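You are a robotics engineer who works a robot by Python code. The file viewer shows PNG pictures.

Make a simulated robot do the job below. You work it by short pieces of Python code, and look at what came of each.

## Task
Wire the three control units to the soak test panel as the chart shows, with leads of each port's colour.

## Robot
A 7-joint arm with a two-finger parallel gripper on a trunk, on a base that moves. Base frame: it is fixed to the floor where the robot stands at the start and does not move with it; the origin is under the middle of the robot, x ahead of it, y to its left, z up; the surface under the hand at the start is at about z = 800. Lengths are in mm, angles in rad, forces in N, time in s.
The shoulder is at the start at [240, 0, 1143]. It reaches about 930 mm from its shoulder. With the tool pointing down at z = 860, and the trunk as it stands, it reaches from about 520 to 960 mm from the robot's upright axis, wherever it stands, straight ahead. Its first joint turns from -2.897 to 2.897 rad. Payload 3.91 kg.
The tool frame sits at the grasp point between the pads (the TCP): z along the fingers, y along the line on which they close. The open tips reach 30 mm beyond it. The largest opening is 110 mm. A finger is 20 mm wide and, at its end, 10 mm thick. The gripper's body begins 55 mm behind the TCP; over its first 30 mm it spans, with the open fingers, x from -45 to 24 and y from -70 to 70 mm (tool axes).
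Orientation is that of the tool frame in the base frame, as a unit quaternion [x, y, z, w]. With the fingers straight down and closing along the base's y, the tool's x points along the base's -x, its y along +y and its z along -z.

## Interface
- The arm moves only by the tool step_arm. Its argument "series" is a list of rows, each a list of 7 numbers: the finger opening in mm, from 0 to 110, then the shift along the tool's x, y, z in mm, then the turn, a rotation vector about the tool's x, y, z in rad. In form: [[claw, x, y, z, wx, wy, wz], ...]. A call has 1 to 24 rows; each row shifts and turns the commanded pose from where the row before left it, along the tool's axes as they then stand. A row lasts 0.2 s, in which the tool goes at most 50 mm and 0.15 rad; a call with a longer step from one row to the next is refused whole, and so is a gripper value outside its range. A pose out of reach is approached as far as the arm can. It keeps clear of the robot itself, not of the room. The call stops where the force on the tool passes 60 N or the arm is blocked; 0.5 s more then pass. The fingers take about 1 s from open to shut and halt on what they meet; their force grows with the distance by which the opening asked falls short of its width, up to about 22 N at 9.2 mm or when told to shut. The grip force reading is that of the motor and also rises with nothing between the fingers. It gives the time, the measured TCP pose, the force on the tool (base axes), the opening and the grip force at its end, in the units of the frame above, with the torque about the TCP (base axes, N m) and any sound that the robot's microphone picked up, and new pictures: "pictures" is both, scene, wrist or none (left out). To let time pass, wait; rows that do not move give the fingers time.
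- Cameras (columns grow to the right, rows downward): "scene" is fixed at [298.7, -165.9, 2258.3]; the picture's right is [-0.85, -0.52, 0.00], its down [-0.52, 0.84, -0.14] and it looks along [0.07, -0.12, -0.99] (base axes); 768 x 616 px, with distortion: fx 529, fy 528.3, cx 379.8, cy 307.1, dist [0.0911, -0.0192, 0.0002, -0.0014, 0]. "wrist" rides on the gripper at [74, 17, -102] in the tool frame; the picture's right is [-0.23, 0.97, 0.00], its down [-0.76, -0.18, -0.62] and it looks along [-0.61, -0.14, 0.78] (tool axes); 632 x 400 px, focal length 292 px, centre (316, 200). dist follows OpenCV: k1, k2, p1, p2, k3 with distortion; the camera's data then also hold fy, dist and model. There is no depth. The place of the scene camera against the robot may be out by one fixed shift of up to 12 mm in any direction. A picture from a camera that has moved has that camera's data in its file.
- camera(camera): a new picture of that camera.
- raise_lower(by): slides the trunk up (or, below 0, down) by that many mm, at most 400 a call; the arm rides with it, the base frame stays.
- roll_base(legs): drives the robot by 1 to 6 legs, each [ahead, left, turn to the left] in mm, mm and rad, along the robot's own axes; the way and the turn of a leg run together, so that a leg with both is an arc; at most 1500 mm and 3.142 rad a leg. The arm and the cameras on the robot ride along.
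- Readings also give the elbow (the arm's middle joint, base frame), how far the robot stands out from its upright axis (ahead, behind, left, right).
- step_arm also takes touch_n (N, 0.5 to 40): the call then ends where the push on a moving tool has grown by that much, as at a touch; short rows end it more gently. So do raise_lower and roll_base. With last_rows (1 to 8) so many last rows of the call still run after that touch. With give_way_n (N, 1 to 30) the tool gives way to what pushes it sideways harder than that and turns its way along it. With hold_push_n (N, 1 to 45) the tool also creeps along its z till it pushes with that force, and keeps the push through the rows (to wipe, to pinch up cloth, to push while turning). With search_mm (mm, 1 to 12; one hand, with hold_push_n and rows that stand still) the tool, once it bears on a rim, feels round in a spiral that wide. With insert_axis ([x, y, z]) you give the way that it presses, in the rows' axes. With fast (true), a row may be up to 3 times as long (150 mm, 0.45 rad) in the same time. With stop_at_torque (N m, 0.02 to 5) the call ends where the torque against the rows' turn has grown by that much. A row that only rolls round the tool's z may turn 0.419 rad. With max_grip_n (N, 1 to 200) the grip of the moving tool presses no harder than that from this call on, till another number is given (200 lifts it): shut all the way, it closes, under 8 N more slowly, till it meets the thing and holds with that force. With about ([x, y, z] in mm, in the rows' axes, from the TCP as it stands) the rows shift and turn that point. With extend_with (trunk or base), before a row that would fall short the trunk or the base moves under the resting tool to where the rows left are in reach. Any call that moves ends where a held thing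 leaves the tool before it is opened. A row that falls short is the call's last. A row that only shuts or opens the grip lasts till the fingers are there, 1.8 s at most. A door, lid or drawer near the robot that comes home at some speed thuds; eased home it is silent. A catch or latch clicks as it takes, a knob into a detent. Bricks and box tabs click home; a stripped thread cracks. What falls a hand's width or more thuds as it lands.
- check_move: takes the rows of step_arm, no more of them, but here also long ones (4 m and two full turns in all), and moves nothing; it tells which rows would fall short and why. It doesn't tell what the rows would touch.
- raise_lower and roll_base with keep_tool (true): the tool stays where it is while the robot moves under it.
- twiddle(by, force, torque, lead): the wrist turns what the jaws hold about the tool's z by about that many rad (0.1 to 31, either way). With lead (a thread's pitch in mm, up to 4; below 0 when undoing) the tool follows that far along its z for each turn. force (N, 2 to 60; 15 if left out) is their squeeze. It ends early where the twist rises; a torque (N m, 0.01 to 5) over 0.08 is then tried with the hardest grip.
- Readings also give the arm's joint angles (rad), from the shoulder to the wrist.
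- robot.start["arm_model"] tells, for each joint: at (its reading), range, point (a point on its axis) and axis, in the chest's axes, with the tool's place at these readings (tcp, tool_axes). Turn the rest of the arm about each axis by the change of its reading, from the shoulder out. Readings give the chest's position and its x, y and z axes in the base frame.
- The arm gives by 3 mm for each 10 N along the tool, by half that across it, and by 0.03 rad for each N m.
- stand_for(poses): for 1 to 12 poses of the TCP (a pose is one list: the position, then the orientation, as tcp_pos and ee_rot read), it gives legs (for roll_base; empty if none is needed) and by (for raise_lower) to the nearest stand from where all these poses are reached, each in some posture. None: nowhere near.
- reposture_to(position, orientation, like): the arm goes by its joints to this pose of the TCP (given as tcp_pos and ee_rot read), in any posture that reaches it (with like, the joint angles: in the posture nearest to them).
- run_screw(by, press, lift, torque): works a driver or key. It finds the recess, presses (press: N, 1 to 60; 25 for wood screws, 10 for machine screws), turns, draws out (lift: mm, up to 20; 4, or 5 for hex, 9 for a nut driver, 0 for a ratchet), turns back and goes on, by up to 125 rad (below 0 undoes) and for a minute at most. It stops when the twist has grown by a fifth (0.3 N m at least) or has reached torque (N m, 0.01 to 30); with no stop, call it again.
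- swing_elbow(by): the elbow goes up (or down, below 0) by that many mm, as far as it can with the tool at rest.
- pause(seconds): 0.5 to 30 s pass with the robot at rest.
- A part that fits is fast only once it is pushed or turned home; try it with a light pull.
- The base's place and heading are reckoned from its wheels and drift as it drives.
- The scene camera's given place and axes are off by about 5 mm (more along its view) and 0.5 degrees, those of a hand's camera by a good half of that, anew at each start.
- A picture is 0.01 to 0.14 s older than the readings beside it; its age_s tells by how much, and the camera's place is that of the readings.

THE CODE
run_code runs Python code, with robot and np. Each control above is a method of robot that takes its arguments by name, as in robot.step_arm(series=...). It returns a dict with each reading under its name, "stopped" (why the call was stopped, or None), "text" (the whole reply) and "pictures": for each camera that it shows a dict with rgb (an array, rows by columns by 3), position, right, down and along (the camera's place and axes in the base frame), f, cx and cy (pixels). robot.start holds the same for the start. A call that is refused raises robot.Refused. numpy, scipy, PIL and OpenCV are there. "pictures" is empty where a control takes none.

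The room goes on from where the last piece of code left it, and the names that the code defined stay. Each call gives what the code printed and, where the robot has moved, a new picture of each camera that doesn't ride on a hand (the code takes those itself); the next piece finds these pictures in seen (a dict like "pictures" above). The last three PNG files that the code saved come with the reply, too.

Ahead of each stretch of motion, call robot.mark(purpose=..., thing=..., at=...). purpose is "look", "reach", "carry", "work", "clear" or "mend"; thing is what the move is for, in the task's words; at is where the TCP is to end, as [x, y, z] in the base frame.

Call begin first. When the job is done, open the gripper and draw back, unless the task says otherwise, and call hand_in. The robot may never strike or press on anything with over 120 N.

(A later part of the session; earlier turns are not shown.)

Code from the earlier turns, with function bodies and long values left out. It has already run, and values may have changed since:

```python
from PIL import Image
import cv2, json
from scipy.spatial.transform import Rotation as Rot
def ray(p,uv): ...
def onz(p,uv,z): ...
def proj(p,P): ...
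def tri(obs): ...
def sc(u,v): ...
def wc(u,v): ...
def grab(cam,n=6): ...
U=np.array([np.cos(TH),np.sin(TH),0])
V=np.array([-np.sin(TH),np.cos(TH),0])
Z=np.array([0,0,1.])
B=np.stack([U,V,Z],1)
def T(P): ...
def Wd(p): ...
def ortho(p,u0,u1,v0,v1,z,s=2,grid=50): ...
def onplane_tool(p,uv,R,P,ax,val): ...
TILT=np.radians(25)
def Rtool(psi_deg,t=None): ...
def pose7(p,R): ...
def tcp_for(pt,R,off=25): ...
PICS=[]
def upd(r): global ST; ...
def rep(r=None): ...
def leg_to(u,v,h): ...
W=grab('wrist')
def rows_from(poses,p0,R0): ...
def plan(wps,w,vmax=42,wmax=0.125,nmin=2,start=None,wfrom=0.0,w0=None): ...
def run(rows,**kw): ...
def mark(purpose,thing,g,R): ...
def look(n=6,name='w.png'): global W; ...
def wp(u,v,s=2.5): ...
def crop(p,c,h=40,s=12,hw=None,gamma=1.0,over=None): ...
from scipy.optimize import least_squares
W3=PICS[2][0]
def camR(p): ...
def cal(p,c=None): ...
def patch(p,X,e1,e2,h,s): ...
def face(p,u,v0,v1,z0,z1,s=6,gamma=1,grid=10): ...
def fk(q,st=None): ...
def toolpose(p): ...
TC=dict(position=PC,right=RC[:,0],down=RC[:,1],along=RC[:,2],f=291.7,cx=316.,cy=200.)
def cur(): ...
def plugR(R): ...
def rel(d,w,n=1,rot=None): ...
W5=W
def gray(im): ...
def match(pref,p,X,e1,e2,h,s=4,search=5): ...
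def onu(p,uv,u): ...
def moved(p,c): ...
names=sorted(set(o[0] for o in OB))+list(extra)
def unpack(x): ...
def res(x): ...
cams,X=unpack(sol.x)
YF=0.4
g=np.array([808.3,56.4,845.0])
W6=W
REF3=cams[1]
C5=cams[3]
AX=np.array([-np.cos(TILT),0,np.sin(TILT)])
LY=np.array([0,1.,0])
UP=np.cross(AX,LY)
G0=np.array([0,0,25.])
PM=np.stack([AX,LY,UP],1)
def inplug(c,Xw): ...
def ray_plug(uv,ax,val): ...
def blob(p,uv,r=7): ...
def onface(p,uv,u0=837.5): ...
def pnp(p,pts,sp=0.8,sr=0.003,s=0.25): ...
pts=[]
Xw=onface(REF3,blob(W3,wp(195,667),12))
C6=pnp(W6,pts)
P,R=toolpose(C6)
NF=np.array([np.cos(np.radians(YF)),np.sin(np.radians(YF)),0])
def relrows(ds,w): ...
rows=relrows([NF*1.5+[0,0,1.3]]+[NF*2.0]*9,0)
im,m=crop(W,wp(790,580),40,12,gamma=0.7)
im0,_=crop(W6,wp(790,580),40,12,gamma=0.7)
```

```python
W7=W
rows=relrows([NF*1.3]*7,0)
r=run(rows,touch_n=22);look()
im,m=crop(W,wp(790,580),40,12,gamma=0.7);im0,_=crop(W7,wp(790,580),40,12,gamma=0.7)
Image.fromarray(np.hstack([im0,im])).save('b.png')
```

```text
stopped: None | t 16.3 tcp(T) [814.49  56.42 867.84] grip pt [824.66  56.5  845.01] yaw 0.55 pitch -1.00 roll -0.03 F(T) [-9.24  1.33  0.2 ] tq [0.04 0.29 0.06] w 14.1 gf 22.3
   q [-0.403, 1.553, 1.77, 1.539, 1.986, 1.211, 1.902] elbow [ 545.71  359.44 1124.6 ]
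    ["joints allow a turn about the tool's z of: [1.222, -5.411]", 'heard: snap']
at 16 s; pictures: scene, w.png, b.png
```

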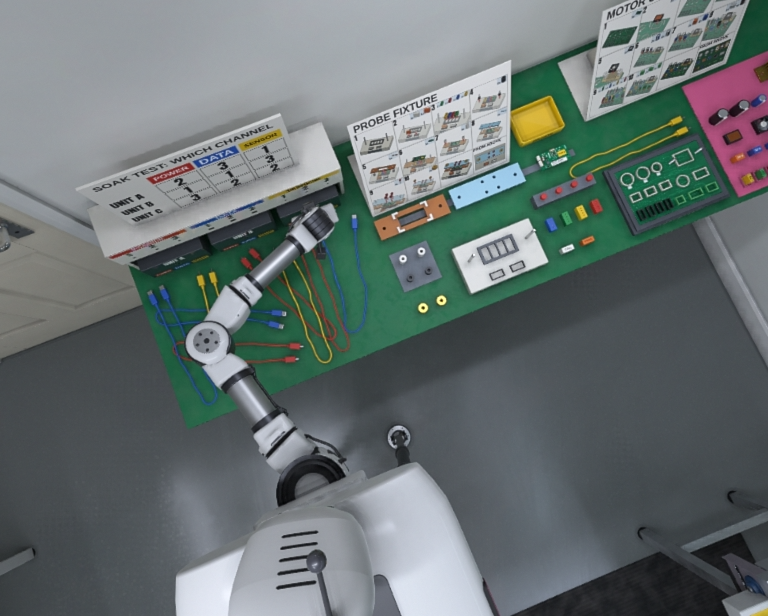

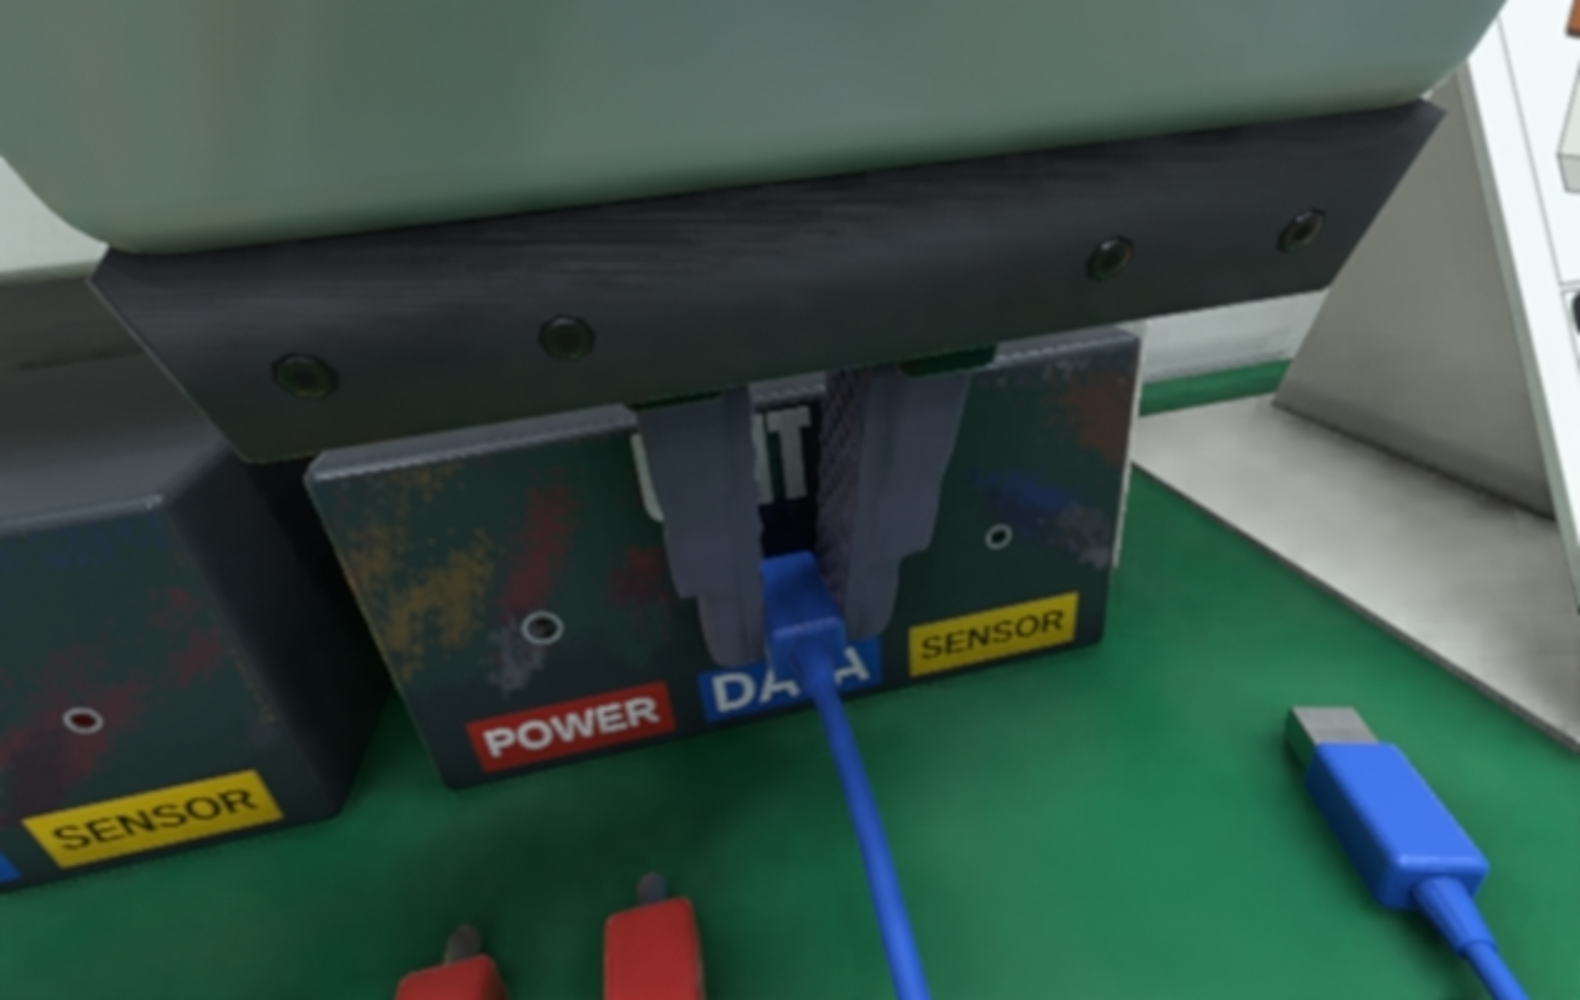

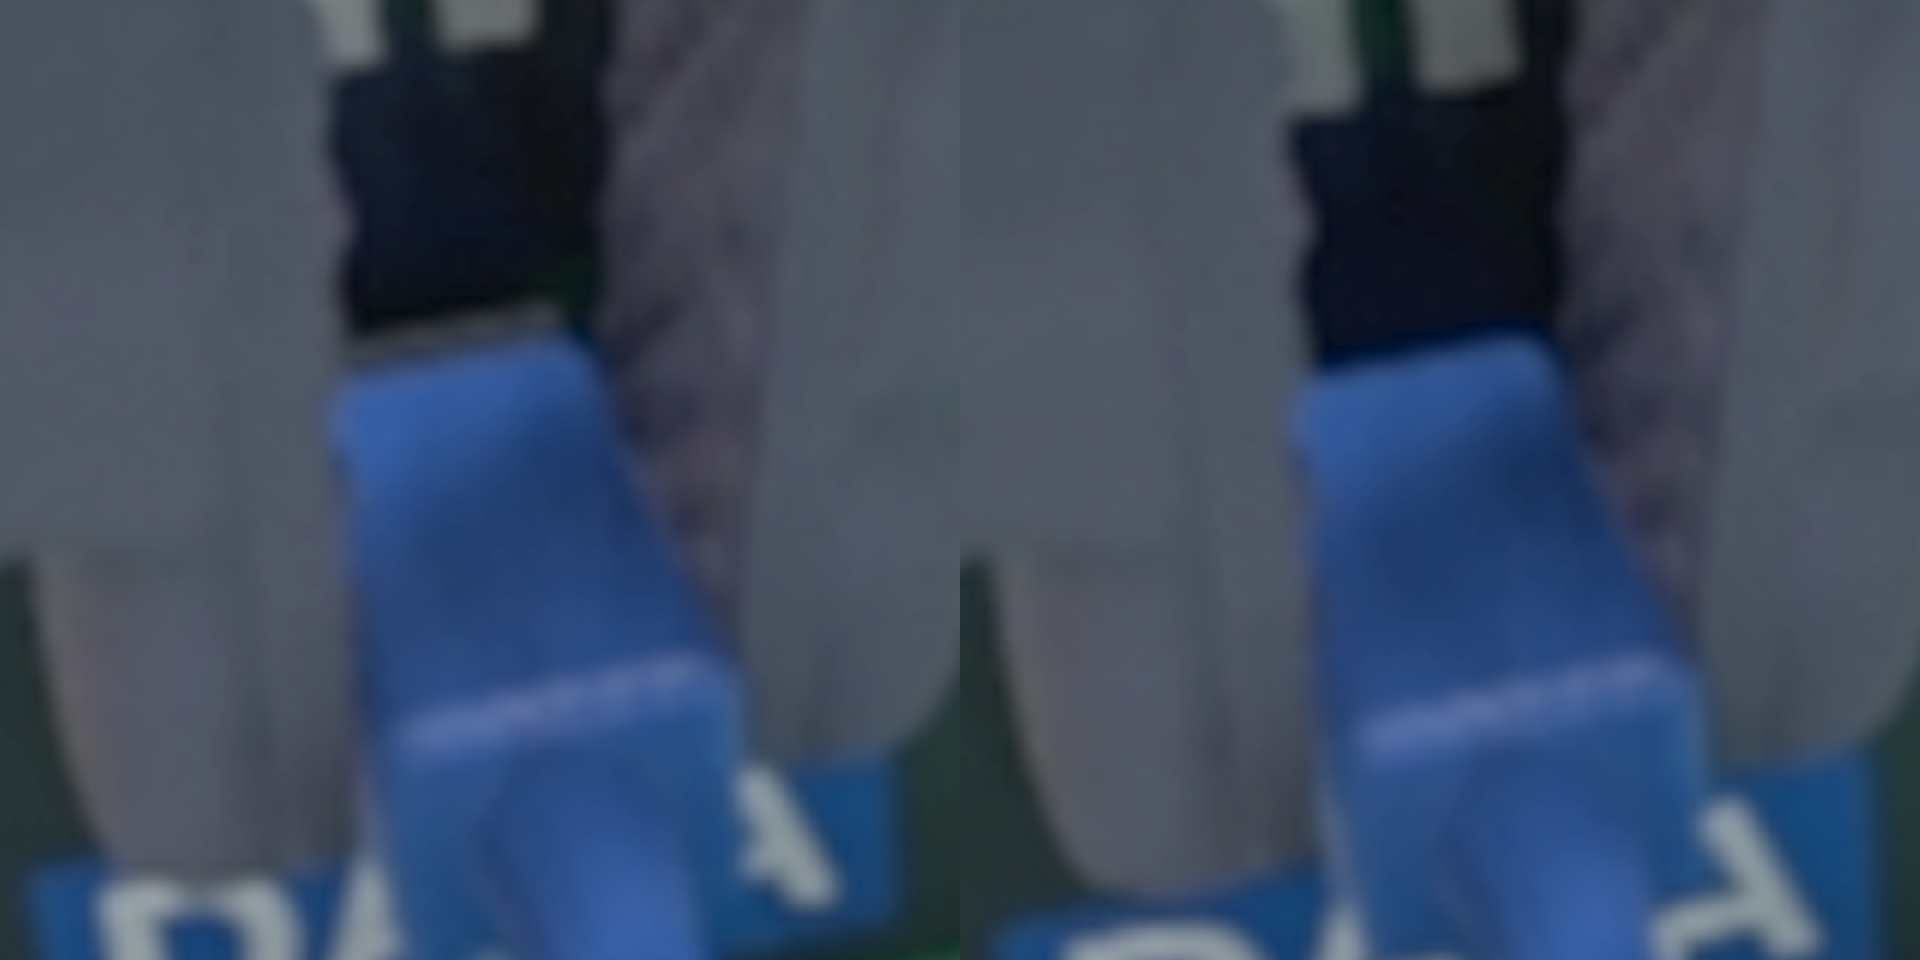

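```python
W8=W
rows=relrows([-NF*3.5,-NF*2.5,-NF*1.2],0)
r=run(rows);look(name=None)
def shift_between(a,b):
    pts=[]
    Pa,Ra=toolpose(a)
    uv=blob(a,wp(543,628),11);print(uv,blob(b,uv,11))
shift_between(W8,W)
```

```text
stopped: None | t 17.1 tcp(T) [814.82  57.21 867.88] grip pt [825.41  57.18 845.23] yaw 0.42 pitch 0.06 roll -0.26 F(T) [ 8.41 -2.06 -1.5 ] tq [-0.02 -0.15 -0.03] w 14.1 gf 21.8
   q [-0.414, 1.553, 1.773, 1.56, 2.009, 1.201, 1.883] elbow [ 544.29  362.25 1126.  ]
    ["joints allow a turn about the tool's z of: [1.222, -5.411]"]
[415.45 147.84] [415.63 148.47]
at 17 s; pictures: scene
```

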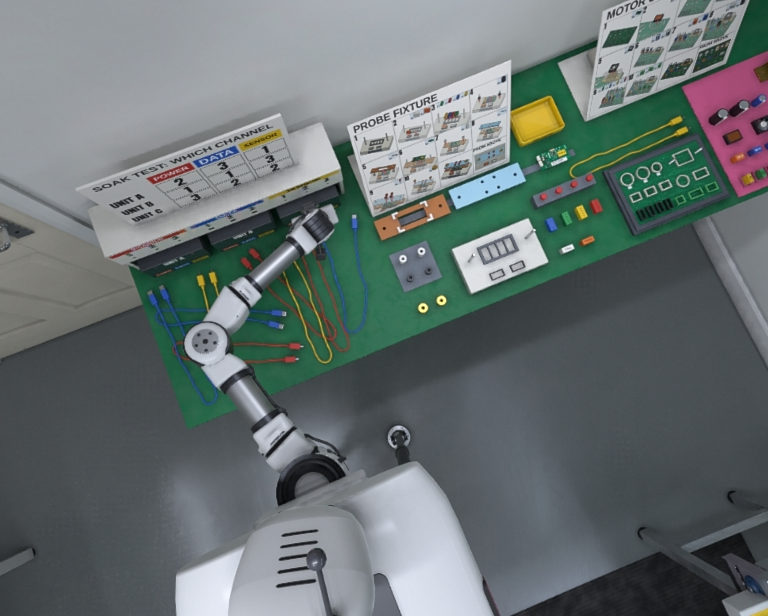

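```python
from scipy.optimize import minimize
from scipy.ndimage import gaussian_filter
ZT=800.0
def cmask(p,col):
    a=p['rgb'].astype(float)+4;r,g,b=a[...,0],a[...,1],a[...,2];s=r+g+b
    if col=='red': x=(r-g)/s; return np.clip((x+0.12)/0.36,0,1)*np.clip(((r-g)/s-0.03)/0.05,0,1)
    if col=='blue': x=(b-g)/s; return np.clip((x+0.02)/0.18,0,1)*np.clip((b-r)/s/0.1-1.5,0,1)
    if col=='yellow': x=(r-b)/s; return np.clip((x+0.02)/0.3,0,1)*np.clip(((g-b)/s-0.12)/0.1,0,1)
def plug_parts(L,Wd_,H,ch=0.9):
    pts=[]
    for sx in(-1,1):
        for sy in(-1,1):
            for sz in(-1,1):
                pts+=[(sx*L/2,sy*(Wd_/2-ch),sz*(H/2-ch)),(sx*(L/2-ch),sy*Wd_/2,sz*(H/2-ch)),(sx*(L/2-ch),sy*(Wd_/2-ch),sz*H/2)]
    t=np.linspace(0,2*np.pi,12,endpoint=False)
    rel_=[(-L/2,3.7*np.cos(a),3.7*np.sin(a)) for a in t]+[(-L/2-10,2.7*np.cos(a),2.7*np.sin(a)) for a in t]
    cab=[(-L/2-10,2*np.cos(a),2*np.sin(a)) for a in t]+[(-L/2-22,2*np.cos(a),2*np.sin(a)-0.5) for a in t]
    return [np.array(pts),np.array(rel_),np.array(cab)]
def sil(p,parts,box,ss=4):
    x0,y0,x1,y1=box;im=np.zeros(((y1-y0)*ss,(x1-x0)*ss),np.uint8)
    for Pw in parts:
        q=(proj(p,Pw)-[x0,y0]+0.5)*ss-0.5;h=cv2.convexHull(np.round(q*16).astype(np.int32));cv2.fillConvexPoly(im,h,255,cv2.LINE_AA,4)
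    return gaussian_filter(cv2.resize(im,(x1-x0,y1-y0),interpolation=cv2.INTER_AREA)/255.,0.6)
def place(parts,u,v,yaw,z,pitch=0,roll=0):
    M=B@Rot.from_euler('ZYX',[yaw,-pitch,roll],degrees=True).as_matrix();return [Wd((u,v,z))+q@M.T for q in parts]
DIM={'blue':(26,14.3,12),'red':(26,14.3,12),'yellow':(26,14.3,12)}
def fitplug(ps,col,x0,dims=False,show='a.png',z=None):
    data=[]
    def mk(x):
        d=x[3:6] if dims else DIM[col];return place(plug_parts(*d),x[0],x[1],x[2],(ZT+d[2]/2) if z is None else z)
    x=np.r_[x0,DIM[col]] if dims else np.array(x0,float)
    for it in range(3):
        data=[]
        for p in ps:
            q=proj(p,np.vstack(mk(x)[:2]));x0_,y0_=np.maximum(np.floor(q.min(0))-8,0).astype(int);x1,y1=np.minimum(np.ceil(q.max(0))+8,[p['rgb'].shape[1],p['rgb'].shape[0]]).astype(int)
            box=(x0_,y0_,x1,y1);near=cv2.dilate((sil(p,mk(x)[:2],box)>0.3).astype(np.uint8),np.ones((13 if it==0 else 7,)*2,np.uint8))
            data.append((p,box,cmask(p,col)[y0_:y1,x0_:x1],near))
        def f(x): return np.concatenate([((sil(p,mk(x),box)-mm)*near).ravel() for p,box,mm,near in data])
        def jac(x):
            st=np.array([.3,.3,.8,.3,.3,.3])[:len(x)];return np.stack([(f(x+e*s)-f(x-e*s))/(2*s) for e,s in zip(np.eye(len(x)),st)],1)
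        x=least_squares(f,x,jac,max_nfev=15).x
    if show:
        o=[]
        for p,box,_,_ in data:
            c=((box[0]+box[2])/2,(box[1]+box[3])/2);h=int(max(box[2]-box[0],box[3]-box[1])/2+8);s=max(3,int(300/h))
            d=x[3:6] if dims else DIM[col];L,Wb,H=d
            e=[np.array([(-L/2,-Wb/2,H/2),(L/2,-Wb/2,H/2),(L/2,Wb/2,H/2),(-L/2,Wb/2,H/2),(-L/2,-Wb/2,H/2),(-L/2,-Wb/2,-H/2),(-L/2,Wb/2,-H/2),(-L/2,Wb/2,H/2)]),np.array([(L/2+k,0,0) for k in (5,14)])]
            im,_=crop(p,c,h,s,gamma=.75,over=[(q,(255,255,255)) for q in place(e,x[0],x[1],x[2],(ZT+H/2) if z is None else z)]);o.append(cv2.resize(im,(600,600)))
        Image.fromarray(np.hstack(o)).save(show)
    print(col,x);return x
xr=fitplug([cams[0],cams[2],C6],'red',(775,94,0),dims=True)
xb=fitplug([cams[0],C6],'blue',(775,-45,-17),dims=True,show='b.png')
xy=fitplug([cams[0]],'yellow',(768,194,0),dims=True,show='c.png')
```

```text
red [776.11  92.87   0.4   27.57  14.41  12.52]
blue [772.96 -42.78 -17.65  27.19  14.39  13.03]
yellow [765.79 190.88   1.69  28.27  15.44  12.9 ]
at 17 s; pictures: a.png, b.png, c.png
```

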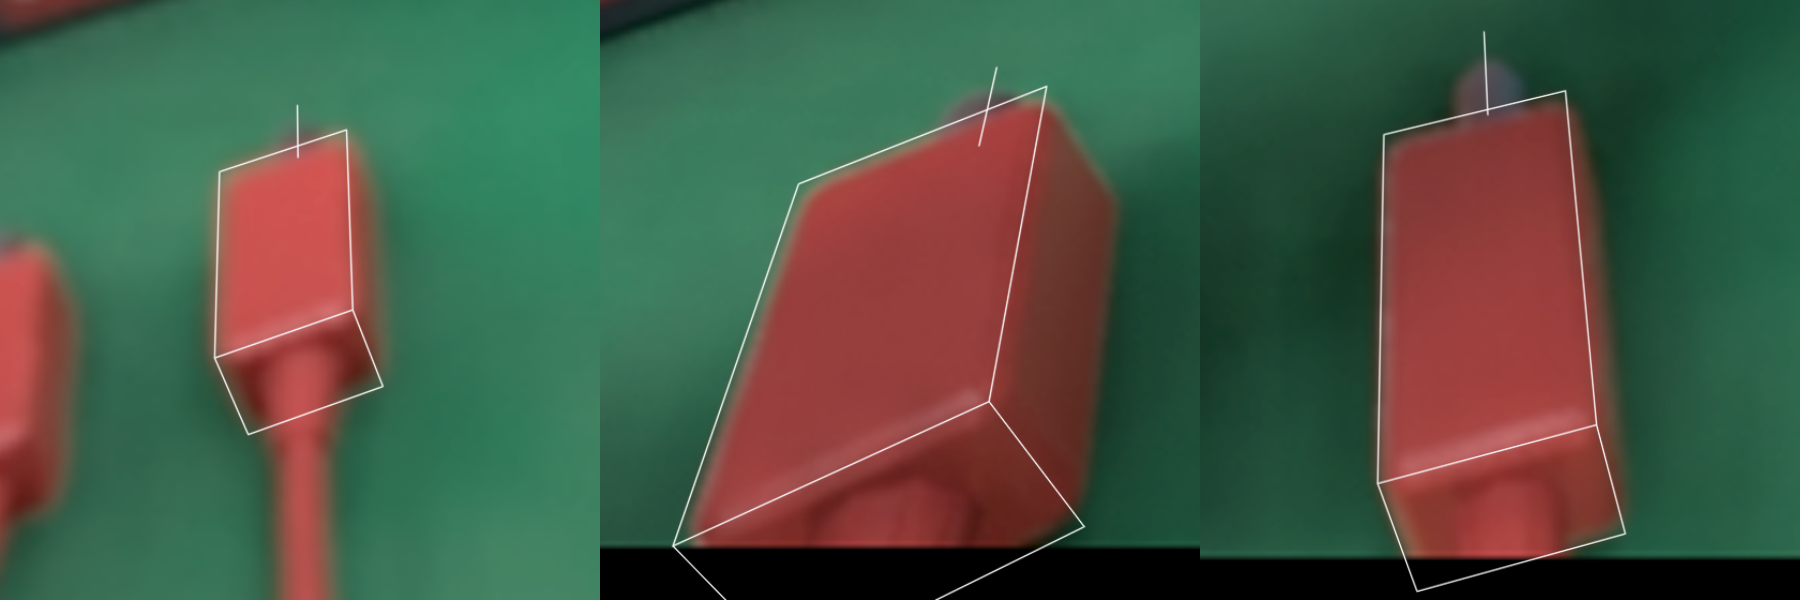

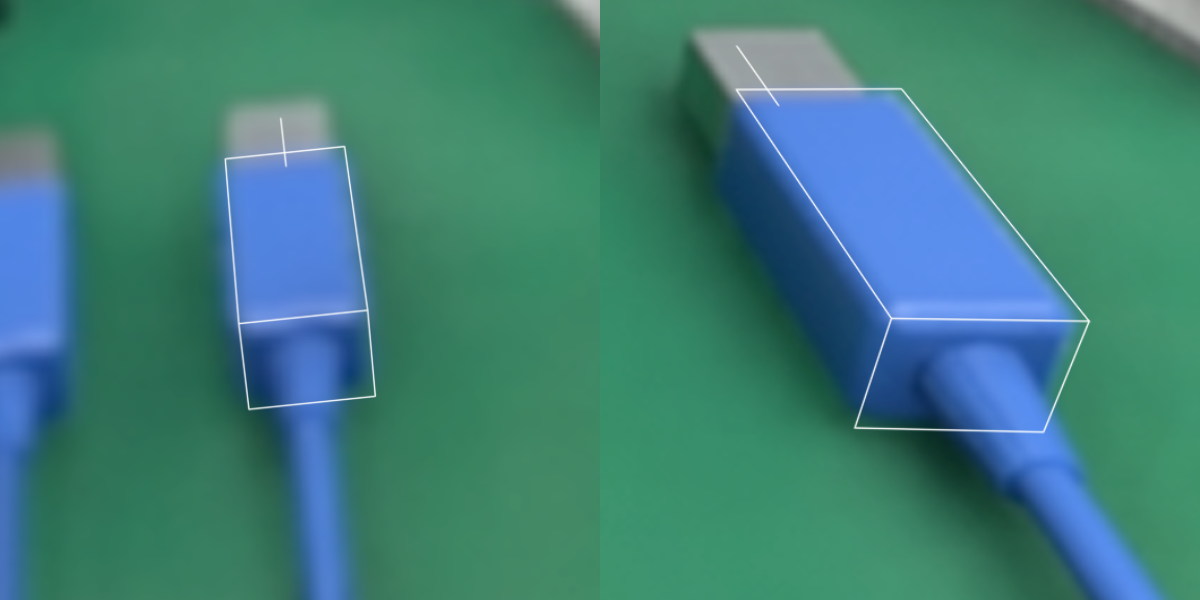

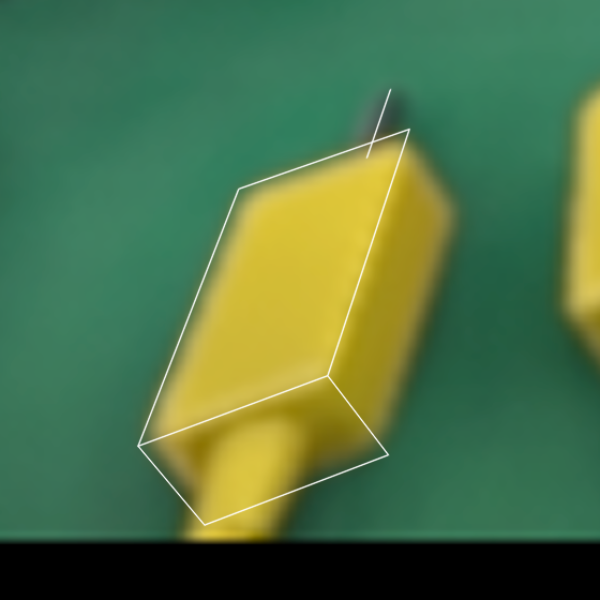

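```python
for k in DIM: DIM[k]=(26.8,14.4,12.4)
GZ=809.8
def gpt(x,back=1.0):
    a=np.radians(x[2]);return np.array([x[0]-back*np.cos(a),x[1]-back*np.sin(a),GZ])
def Gnow():
    P,R=cur();return T(P+25*R[:,2])
def release(thing,relax=0.0,w=25):
    g=Gnow();mark('clear',thing,g,cur()[1])
    rows=relrows([NF*relax],w)+[[w,0,0,0,0,0,0]]
    return run(rows)
release('blue plug in unit C DATA port',3.0)
g=gpt(xr);R=Rtool(xr[2]);g0=Gnow()
mark('reach','red lead for unit C',g,R)
r=run(plan([(g0+[-10,0,22],Rtool(YF)),((786,88,862),R),(g+[0,0,22],R),(g,R)],25,vmax=25));look()
W9=W;x=fitplug([W],'red',xr[:3])
```

```text
stopped: None | t 17.9 tcp(T) [815.02  56.94 870.06] grip pt [825.48  56.96 847.35] yaw 0.27 pitch -0.28 roll -0.08 F(T) [-0.18  1.1  -0.7 ] tq [ 0.02 -0.01  0.02] w 24.8 gf 0.2
   q [-0.41, 1.557, 1.772, 1.553, 1.998, 1.206, 1.892] elbow [ 545.74  359.22 1127.  ]
    ["joints allow a turn about the tool's z of: [1.222, -5.411]"]
stopped: None | t 19.8 tcp(T) [765.15  93.16 830.93] grip pt [775.6   93.31 808.22] yaw 0.87 pitch -0.28 roll -0.02 F(T) [-0.32  0.27  0.7 ] tq [ 0.02  0.   -0.02] w 25.3 gf 0.4
   q [-0.541, 1.534, 1.855, 1.759, 2.105, 1.182, 1.765] elbow [ 525.38  405.23 1119.8 ]
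    ["joints allow a turn about the tool's z of: [1.396, -5.411]"]
red [775.63  94.02   0.02]
at 20 s; pictures: scene, w.png, a.png
```

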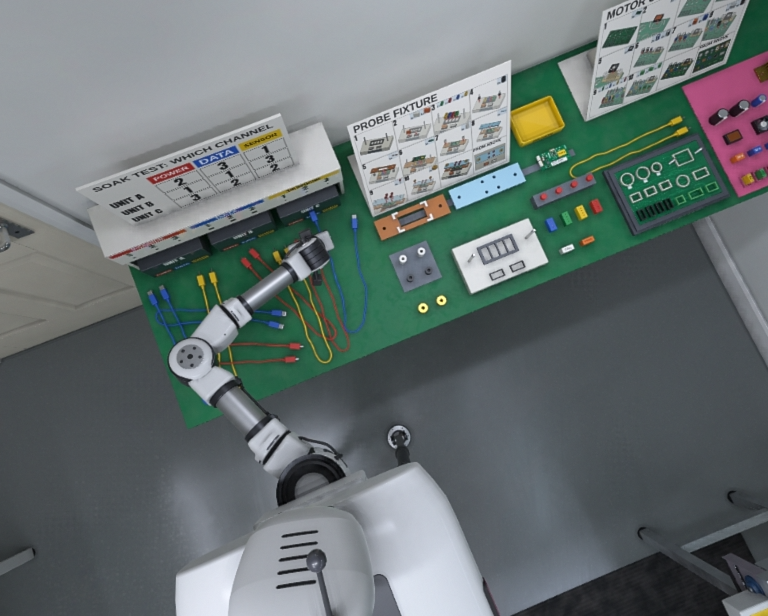

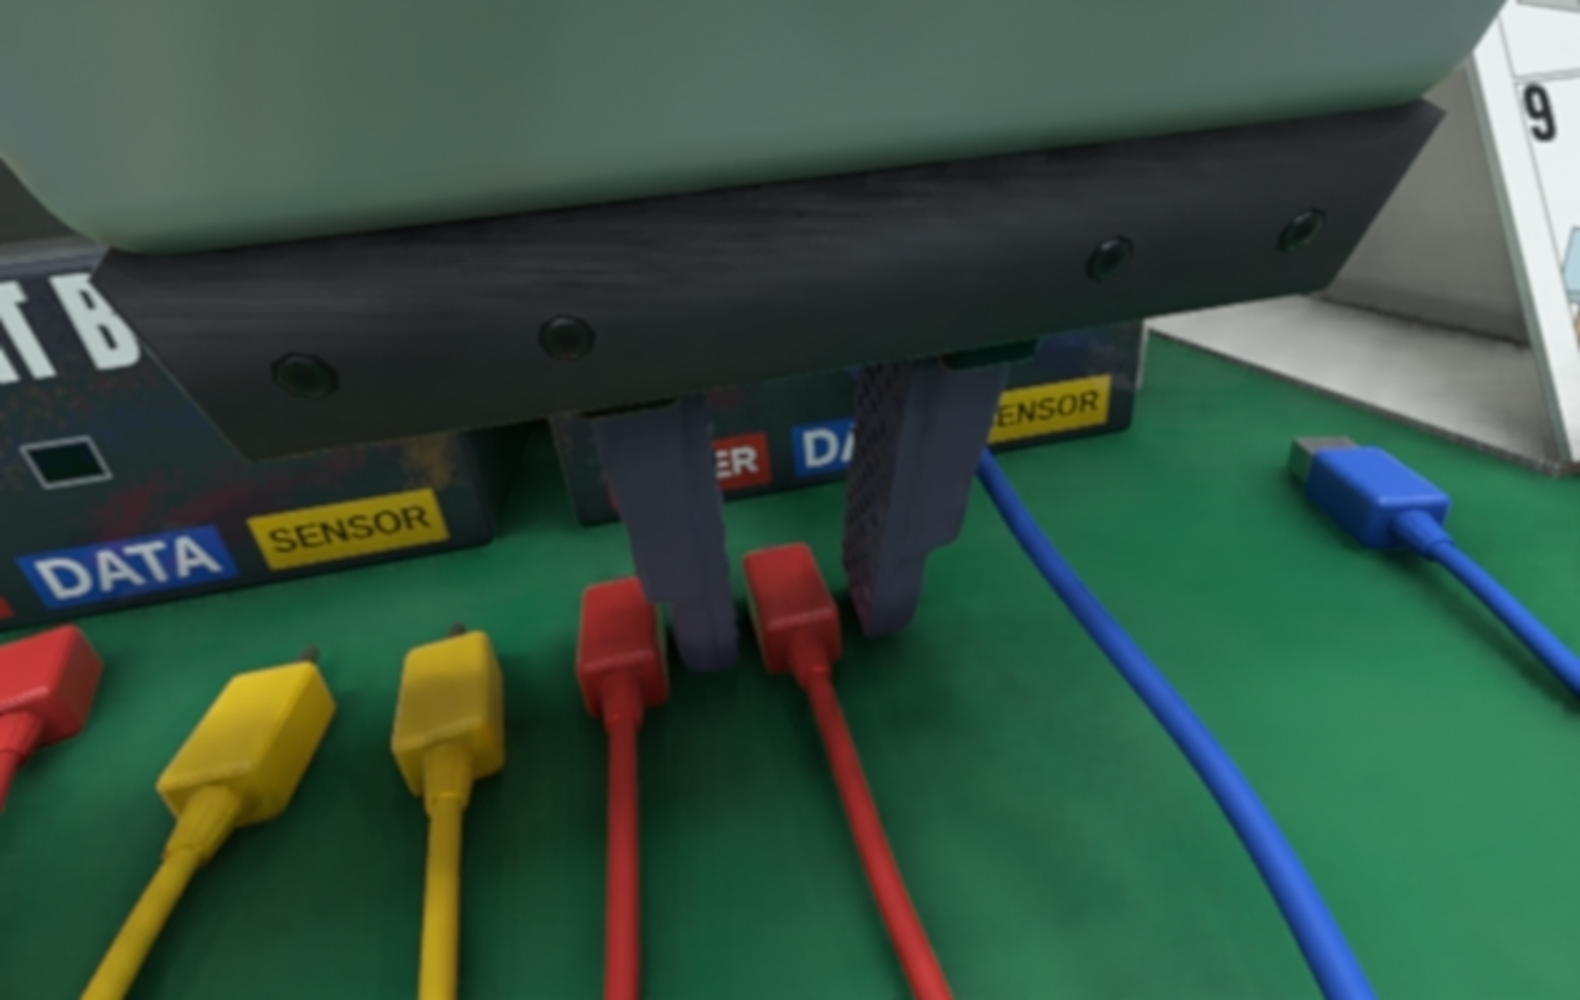

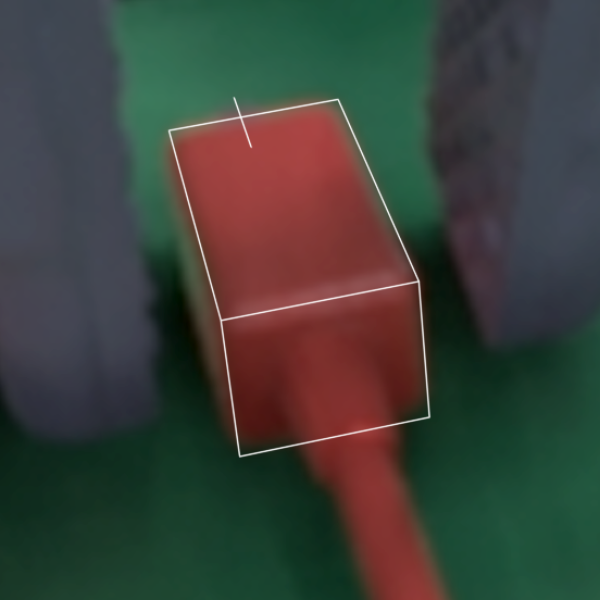

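```python
NV=np.array([-NF[1],NF[0],0]);UC=np.array([837.5,56.5,0]);PITCHU=191.2
E1=-Wd(NV);E2=-Z
def fpt(unit,dv,z): return Wd(UC+NV*(dv+unit*PITCHU)+[0,0,z]+UOFF[unit])
UOFF={0:np.zeros(3),1:np.zeros(3),2:np.zeros(3)}
TEMPL=[]
for ref,dv,z,h in [(REF3,69,812.7,8),(REF3,52,812.7,8),(REF3,34,812.7,8),(REF3,18,812.6,8),(REF3,0,812.6,8),(REF3,-17,812.6,8),(C6,-38,812.5,8),(C6,-52,812.5,8),(C6,-68,812.5,8),(REF3,52,841.4,6),(REF3,0,841.4,9),(C6,-52,841.6,5)]:
    TEMPL.append((dv,z,h,patch(ref,fpt(0,dv,z),E1,E2,h,4).astype(np.float32)))
def match_t(a,p,Xw,h,e1=E1,e2=E2,s=4,search=5):
    uv=proj(p,Xw)[0]
    if not(8<uv[0]<624 and 6<uv[1]<394) or (Xw-p['position'])@p['along']<20: return None,0
    b=patch(p,Xw,e1,e2,h+search,s).astype(np.float32)
    if b.max(2).min()==0: return None,0
    c=cv2.matchTemplate(b,a,cv2.TM_CCOEFF_NORMED);_,mx,_,(x,y)=cv2.minMaxLoc(c)
    if not(0<x<c.shape[1]-1 and 0<y<c.shape[0]-1): return None,0
    dx=0.5*(c[y,x-1]-c[y,x+1])/(c[y,x-1]-2*c[y,x]+c[y,x+1]);dy=0.5*(c[y-1,x]-c[y+1,x])/(c[y-1,x]-2*c[y,x]+c[y+1,x])
    return proj(p,Xw+e1*((x+dx)/s-search)+e2*((y+dy)/s-search))[0],mx
PTEMPL=[]
def landmarks(p,search=5):
    pts=[];tags=[]
    for unit in range(3):
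        for dv,z,h,a in TEMPL:
            Xw=fpt(unit,dv,z);uv,mx=match_t(a,p,Xw,h,search=search)
            if mx>(0.93 if z<830 else 0.8): pts.append((Xw,uv));tags.append('CBA'[unit]+('%d'%dv)+('p' if z>830 else ''))
    for tag,Xw,h,a,th in PTEMPL:
        uv,mx=match_t(a,p,Xw,h,search=search)
        if mx>th: pts.append((Xw,uv));tags.append(tag)
    return pts,tags
def locate(p,search=5,sp=0.8,sr=0.003):
    pts,tags=landmarks(p,search);print(tags)
    return pnp(p,pts,sp,sr) if pts else p
def grip():
    return run(relrows([(0,0,0.4)],0)[:0]+[[0,0,0,0,0,0,0]])
def inhand(c,col,x0,show='a.png'):
    x=fitplug([c],col,x0,show=show);P,R=toolpose(c)
    cen=inplug(c,Wd((x[0],x[1],ZT+6.1)));a=PM.T@R.T@Wd((np.cos(np.radians(x[2])),np.sin(np.radians(x[2])),0))
    print('G',T(P+25*R[:,2]),'in hand centre',cen,'yaw %.2f pitch %.2f'%(np.degrees(np.arctan2(a[1],a[0])),np.degrees(np.arcsin(a[2]))));return cen,a
C9=locate(W9);inhand(C9,'red',xr[:3])
print('check blue:');inhand(cams[2],'blue',(784,-11,-17),show=None)
r=run([[0,0,0,0,0,0,0]]);look()
C=locate(W);cen,ax=inhand(C,'red',xr[:3],show='b.png')
```

```text
['C34', 'C18', 'C-52', 'C-68', 'B0', 'B-17', 'B-52', 'B-68']
pnp shift [-1.11 -1.11  0.87] rot [ 0.07 -0.07 -0.13] res [0.28 0.22 0.04 0.07 0.13 0.06 0.18 0.23]
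red [775.9   92.57  -0.06]
G [774.55  92.02 809.21] in hand centre [ 1.36  0.52 -3.11] yaw -0.81 pitch 0.21
check blue:
blue [783.09 -10.04 -16.42]
G [784.19 -12.3  808.72] in hand centre [-1.73  1.81 -2.63] yaw 1.08 pitch 0.08
stopped: None | t 20.5 tcp(T) [765.16  93.18 830.94] grip pt [775.61  93.34 808.24] yaw 0.87 pitch -0.27 roll -0.01 F(T) [ 1.33  0.72 -0.5 ] tq [-0.02  0.01  0.  ] w 14.0 gf 21.6
   q [-0.541, 1.534, 1.855, 1.759, 2.105, 1.182, 1.765] elbow [ 525.38  405.23 1119.8 ]
    ['mean force: [0.0, 0.0, 0.18]', "joints allow a turn about the tool's z of: [1.396, -5.411]"]
['C69', 'C-52', 'C-68', 'B0', 'B-17', 'B-52', 'B-68']
pnp shift [-1.07 -1.03  0.89] rot [ 0.06 -0.07 -0.15] res [0.86 0.04 0.04 0.09 0.06 0.17 0.24]
red [775.87  91.16  -2.25]
G [774.59  92.06 809.25] in hand centre [ 1.27 -0.92 -3.14] yaw -2.98 pitch 0.21
at 21 s; pictures: scene, a.png, w.png, b.png
```

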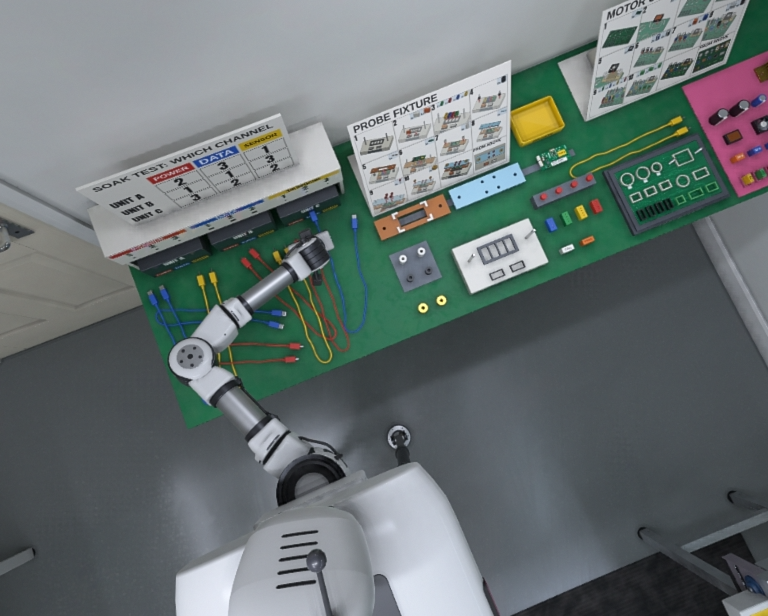

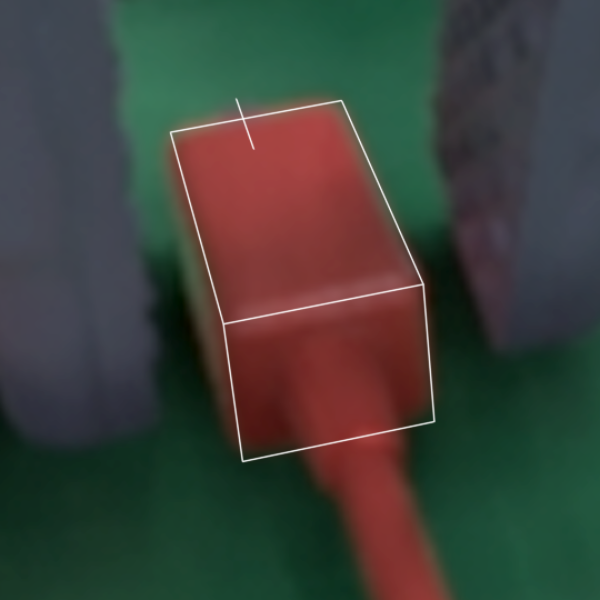

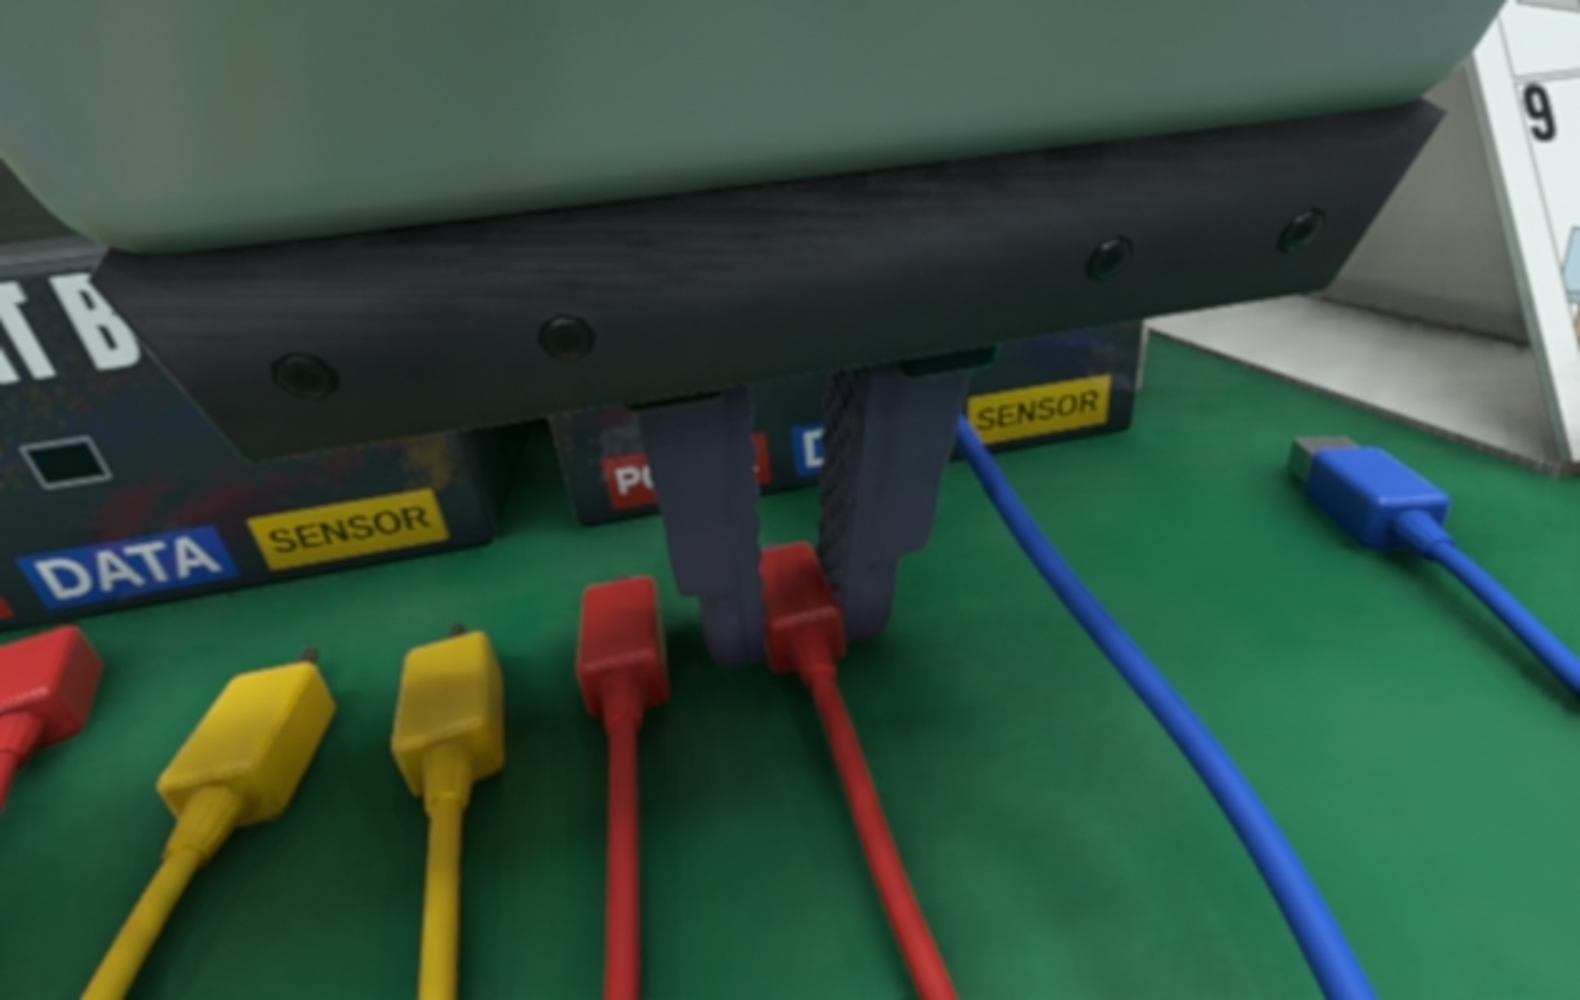

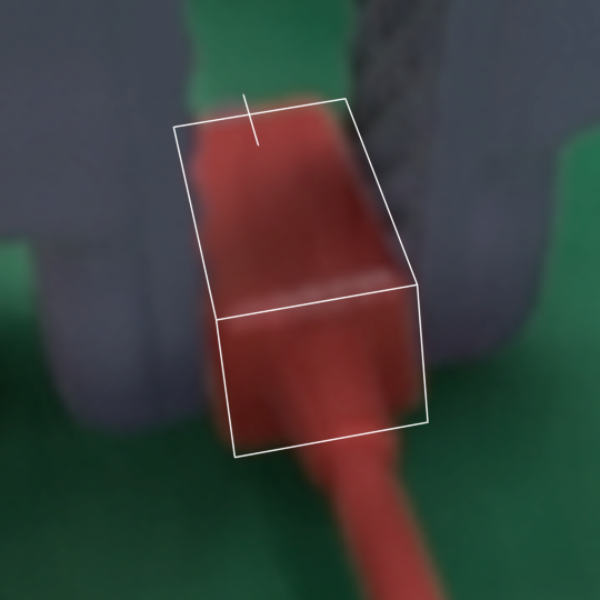

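```python
for p in [W7,W8,PICS[8][0]]:
    c=locate(p);print('port in plug frame',inplug(c,fpt(0,0,841.4)))
print('table z=806.1 in plug frame at grasp',inplug(C5,Wd((784.6,-12.3,806.1))))
PIN={'red':9.5,'yellow':14,'blue':11}
def goal_for(port,cen,col,gap,R):
    """grip point (bench) so that pin tip stands gap before the port"""
    tip=np.array([cen[0]+13+PIN[col],0,cen[2]])
    return T(port)-NF*gap-T(R@PM@tip)
HC=np.array([1.36,0,-3.11]);port=fpt(0,52,841.4);R=Rtool(YF)
g=goal_for(port,HC,'red',6,R);print(g)
mark('carry','red lead to unit C POWER port',g,R)
g0=Gnow()
r=run(plan([(g0+[3,1,20],R),(g+[-12,-2,-1],R),(g,R)],0,vmax=22));look()
C=locate(W)
def align(c,port,cen,col,show='b.png',pitch=0):
    P,R=toolpose(c);d=np.array([np.cos(np.radians(pitch)),0,np.sin(np.radians(pitch))])
    tip=P+R@(G0+PM@(np.array([cen[0],0,cen[2]])+d*(13+PIN[col])))
    e=T(port-tip);out=np.array([e@NF,e@NV,e[2]])
    t=np.linspace(0,2*np.pi,25);ring=[port+E1*4*np.cos(a)+E2*4*np.sin(a) for a in t]
    L,Wb,H=26,14,12
    e_=np.array([(-L/2,-Wb/2,H/2),(L/2,-Wb/2,H/2),(L/2,Wb/2,H/2),(-L/2,Wb/2,H/2),(-L/2,-Wb/2,H/2),(-L/2,-Wb/2,-H/2),(-L/2,Wb/2,-H/2),(-L/2,Wb/2,H/2)])@Rot.from_euler('y',-pitch,degrees=True).as_matrix().T+[cen[0],0,cen[2]]
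    box=[P+R@(G0+PM@q) for q in e_]
    a,_=crop(c,wp(790,580),36,12,gamma=0.6);b,_=crop(c,wp(790,580),36,12,gamma=0.6,over=[(ring,(0,255,255)),([tip],(255,255,0)),([port],(0,255,255)),(box,(255,255,255))])
    if show: Image.fromarray(np.hstack([a,b])).save(show)
    print('G',T(P+25*R[:,2]),'to go (in, left, up):',out);return out
e=align(C,port,HC,'red')
```

```text
['C69', 'C52', 'C34', 'C18', 'C-38', 'C-52', 'C-68', 'C52p', 'C-52p', 'B-52', 'B-68', 'B-52p']
pnp shift [-0.74 -0.46  0.1 ] rot [ 0.14  0.11 -0.01] res [0.32 0.19 0.12 0.11 0.1  0.08 0.07 0.41 0.14 0.34 0.48 0.24]
port in plug frame [17.25  0.41 -4.17]
['C69', 'C52', 'C34', 'C18', 'C-38', 'C-52', 'C-68', 'C52p', 'C-52p', 'B-52', 'B-68']
pnp shift [-0.21 -0.89  0.64] rot [ 0.22 -0.11 -0.04] res [0.38 0.21 0.1  0.06 0.14 0.02 0.07 0.37 0.19 0.3  0.44]
port in plug frame [12.96  0.52 -4.22]
['C69', 'C52', 'C34', 'C18', 'C-38', 'C-52', 'C-68', 'C52p', 'C-52p', 'B-52', 'B-68']
pnp shift [-0.85 -1.36  0.32] rot [ 0.22 -0.   -0.09] res [0.38 0.2  0.11 0.04 0.1  0.05 0.05 0.3  0.2  0.33 0.38]
port in plug frame [12.96  0.48 -4.1 ]
table z=806.1 in plug frame at grasp [ 0.46  0.1  -3.65]
[807.28 108.29 844.51]
stopped: None | t 21.8 tcp(T) [794.65 106.55 866.39] grip pt [805.32 106.51 843.78] yaw 0.37 pitch 0.27 roll -0.27 F(T) [ 0.26 -0.18  0.  ] tq [ 0.    0.01 -0.03] w 14.0 gf 22.0
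   q [-0.555, 1.581, 1.794, 1.698, 2.018, 1.18, 1.88] elbow [ 522.25  408.52 1133.5 ]
    ["joints allow a turn about the tool's z of: [1.222, -5.585]"]
['C0', 'C-52', 'C-68', 'C-52p', 'B18', 'B0', 'B-17', 'B-52', 'B-68', 'B0p', 'B-52p']
pnp shift [-0.04 -0.13  1.32] rot [ 0.12  0.01 -0.19] res [0.16 0.06 0.08 0.14 0.07 0.11 0.17 0.2  0.33 0.38 0.26]
G [805.18 106.21 845.09] to go (in, left, up): [ 8.1   2.17 -0.7 ]
at 22 s; pictures: scene, w.png, b.png
```

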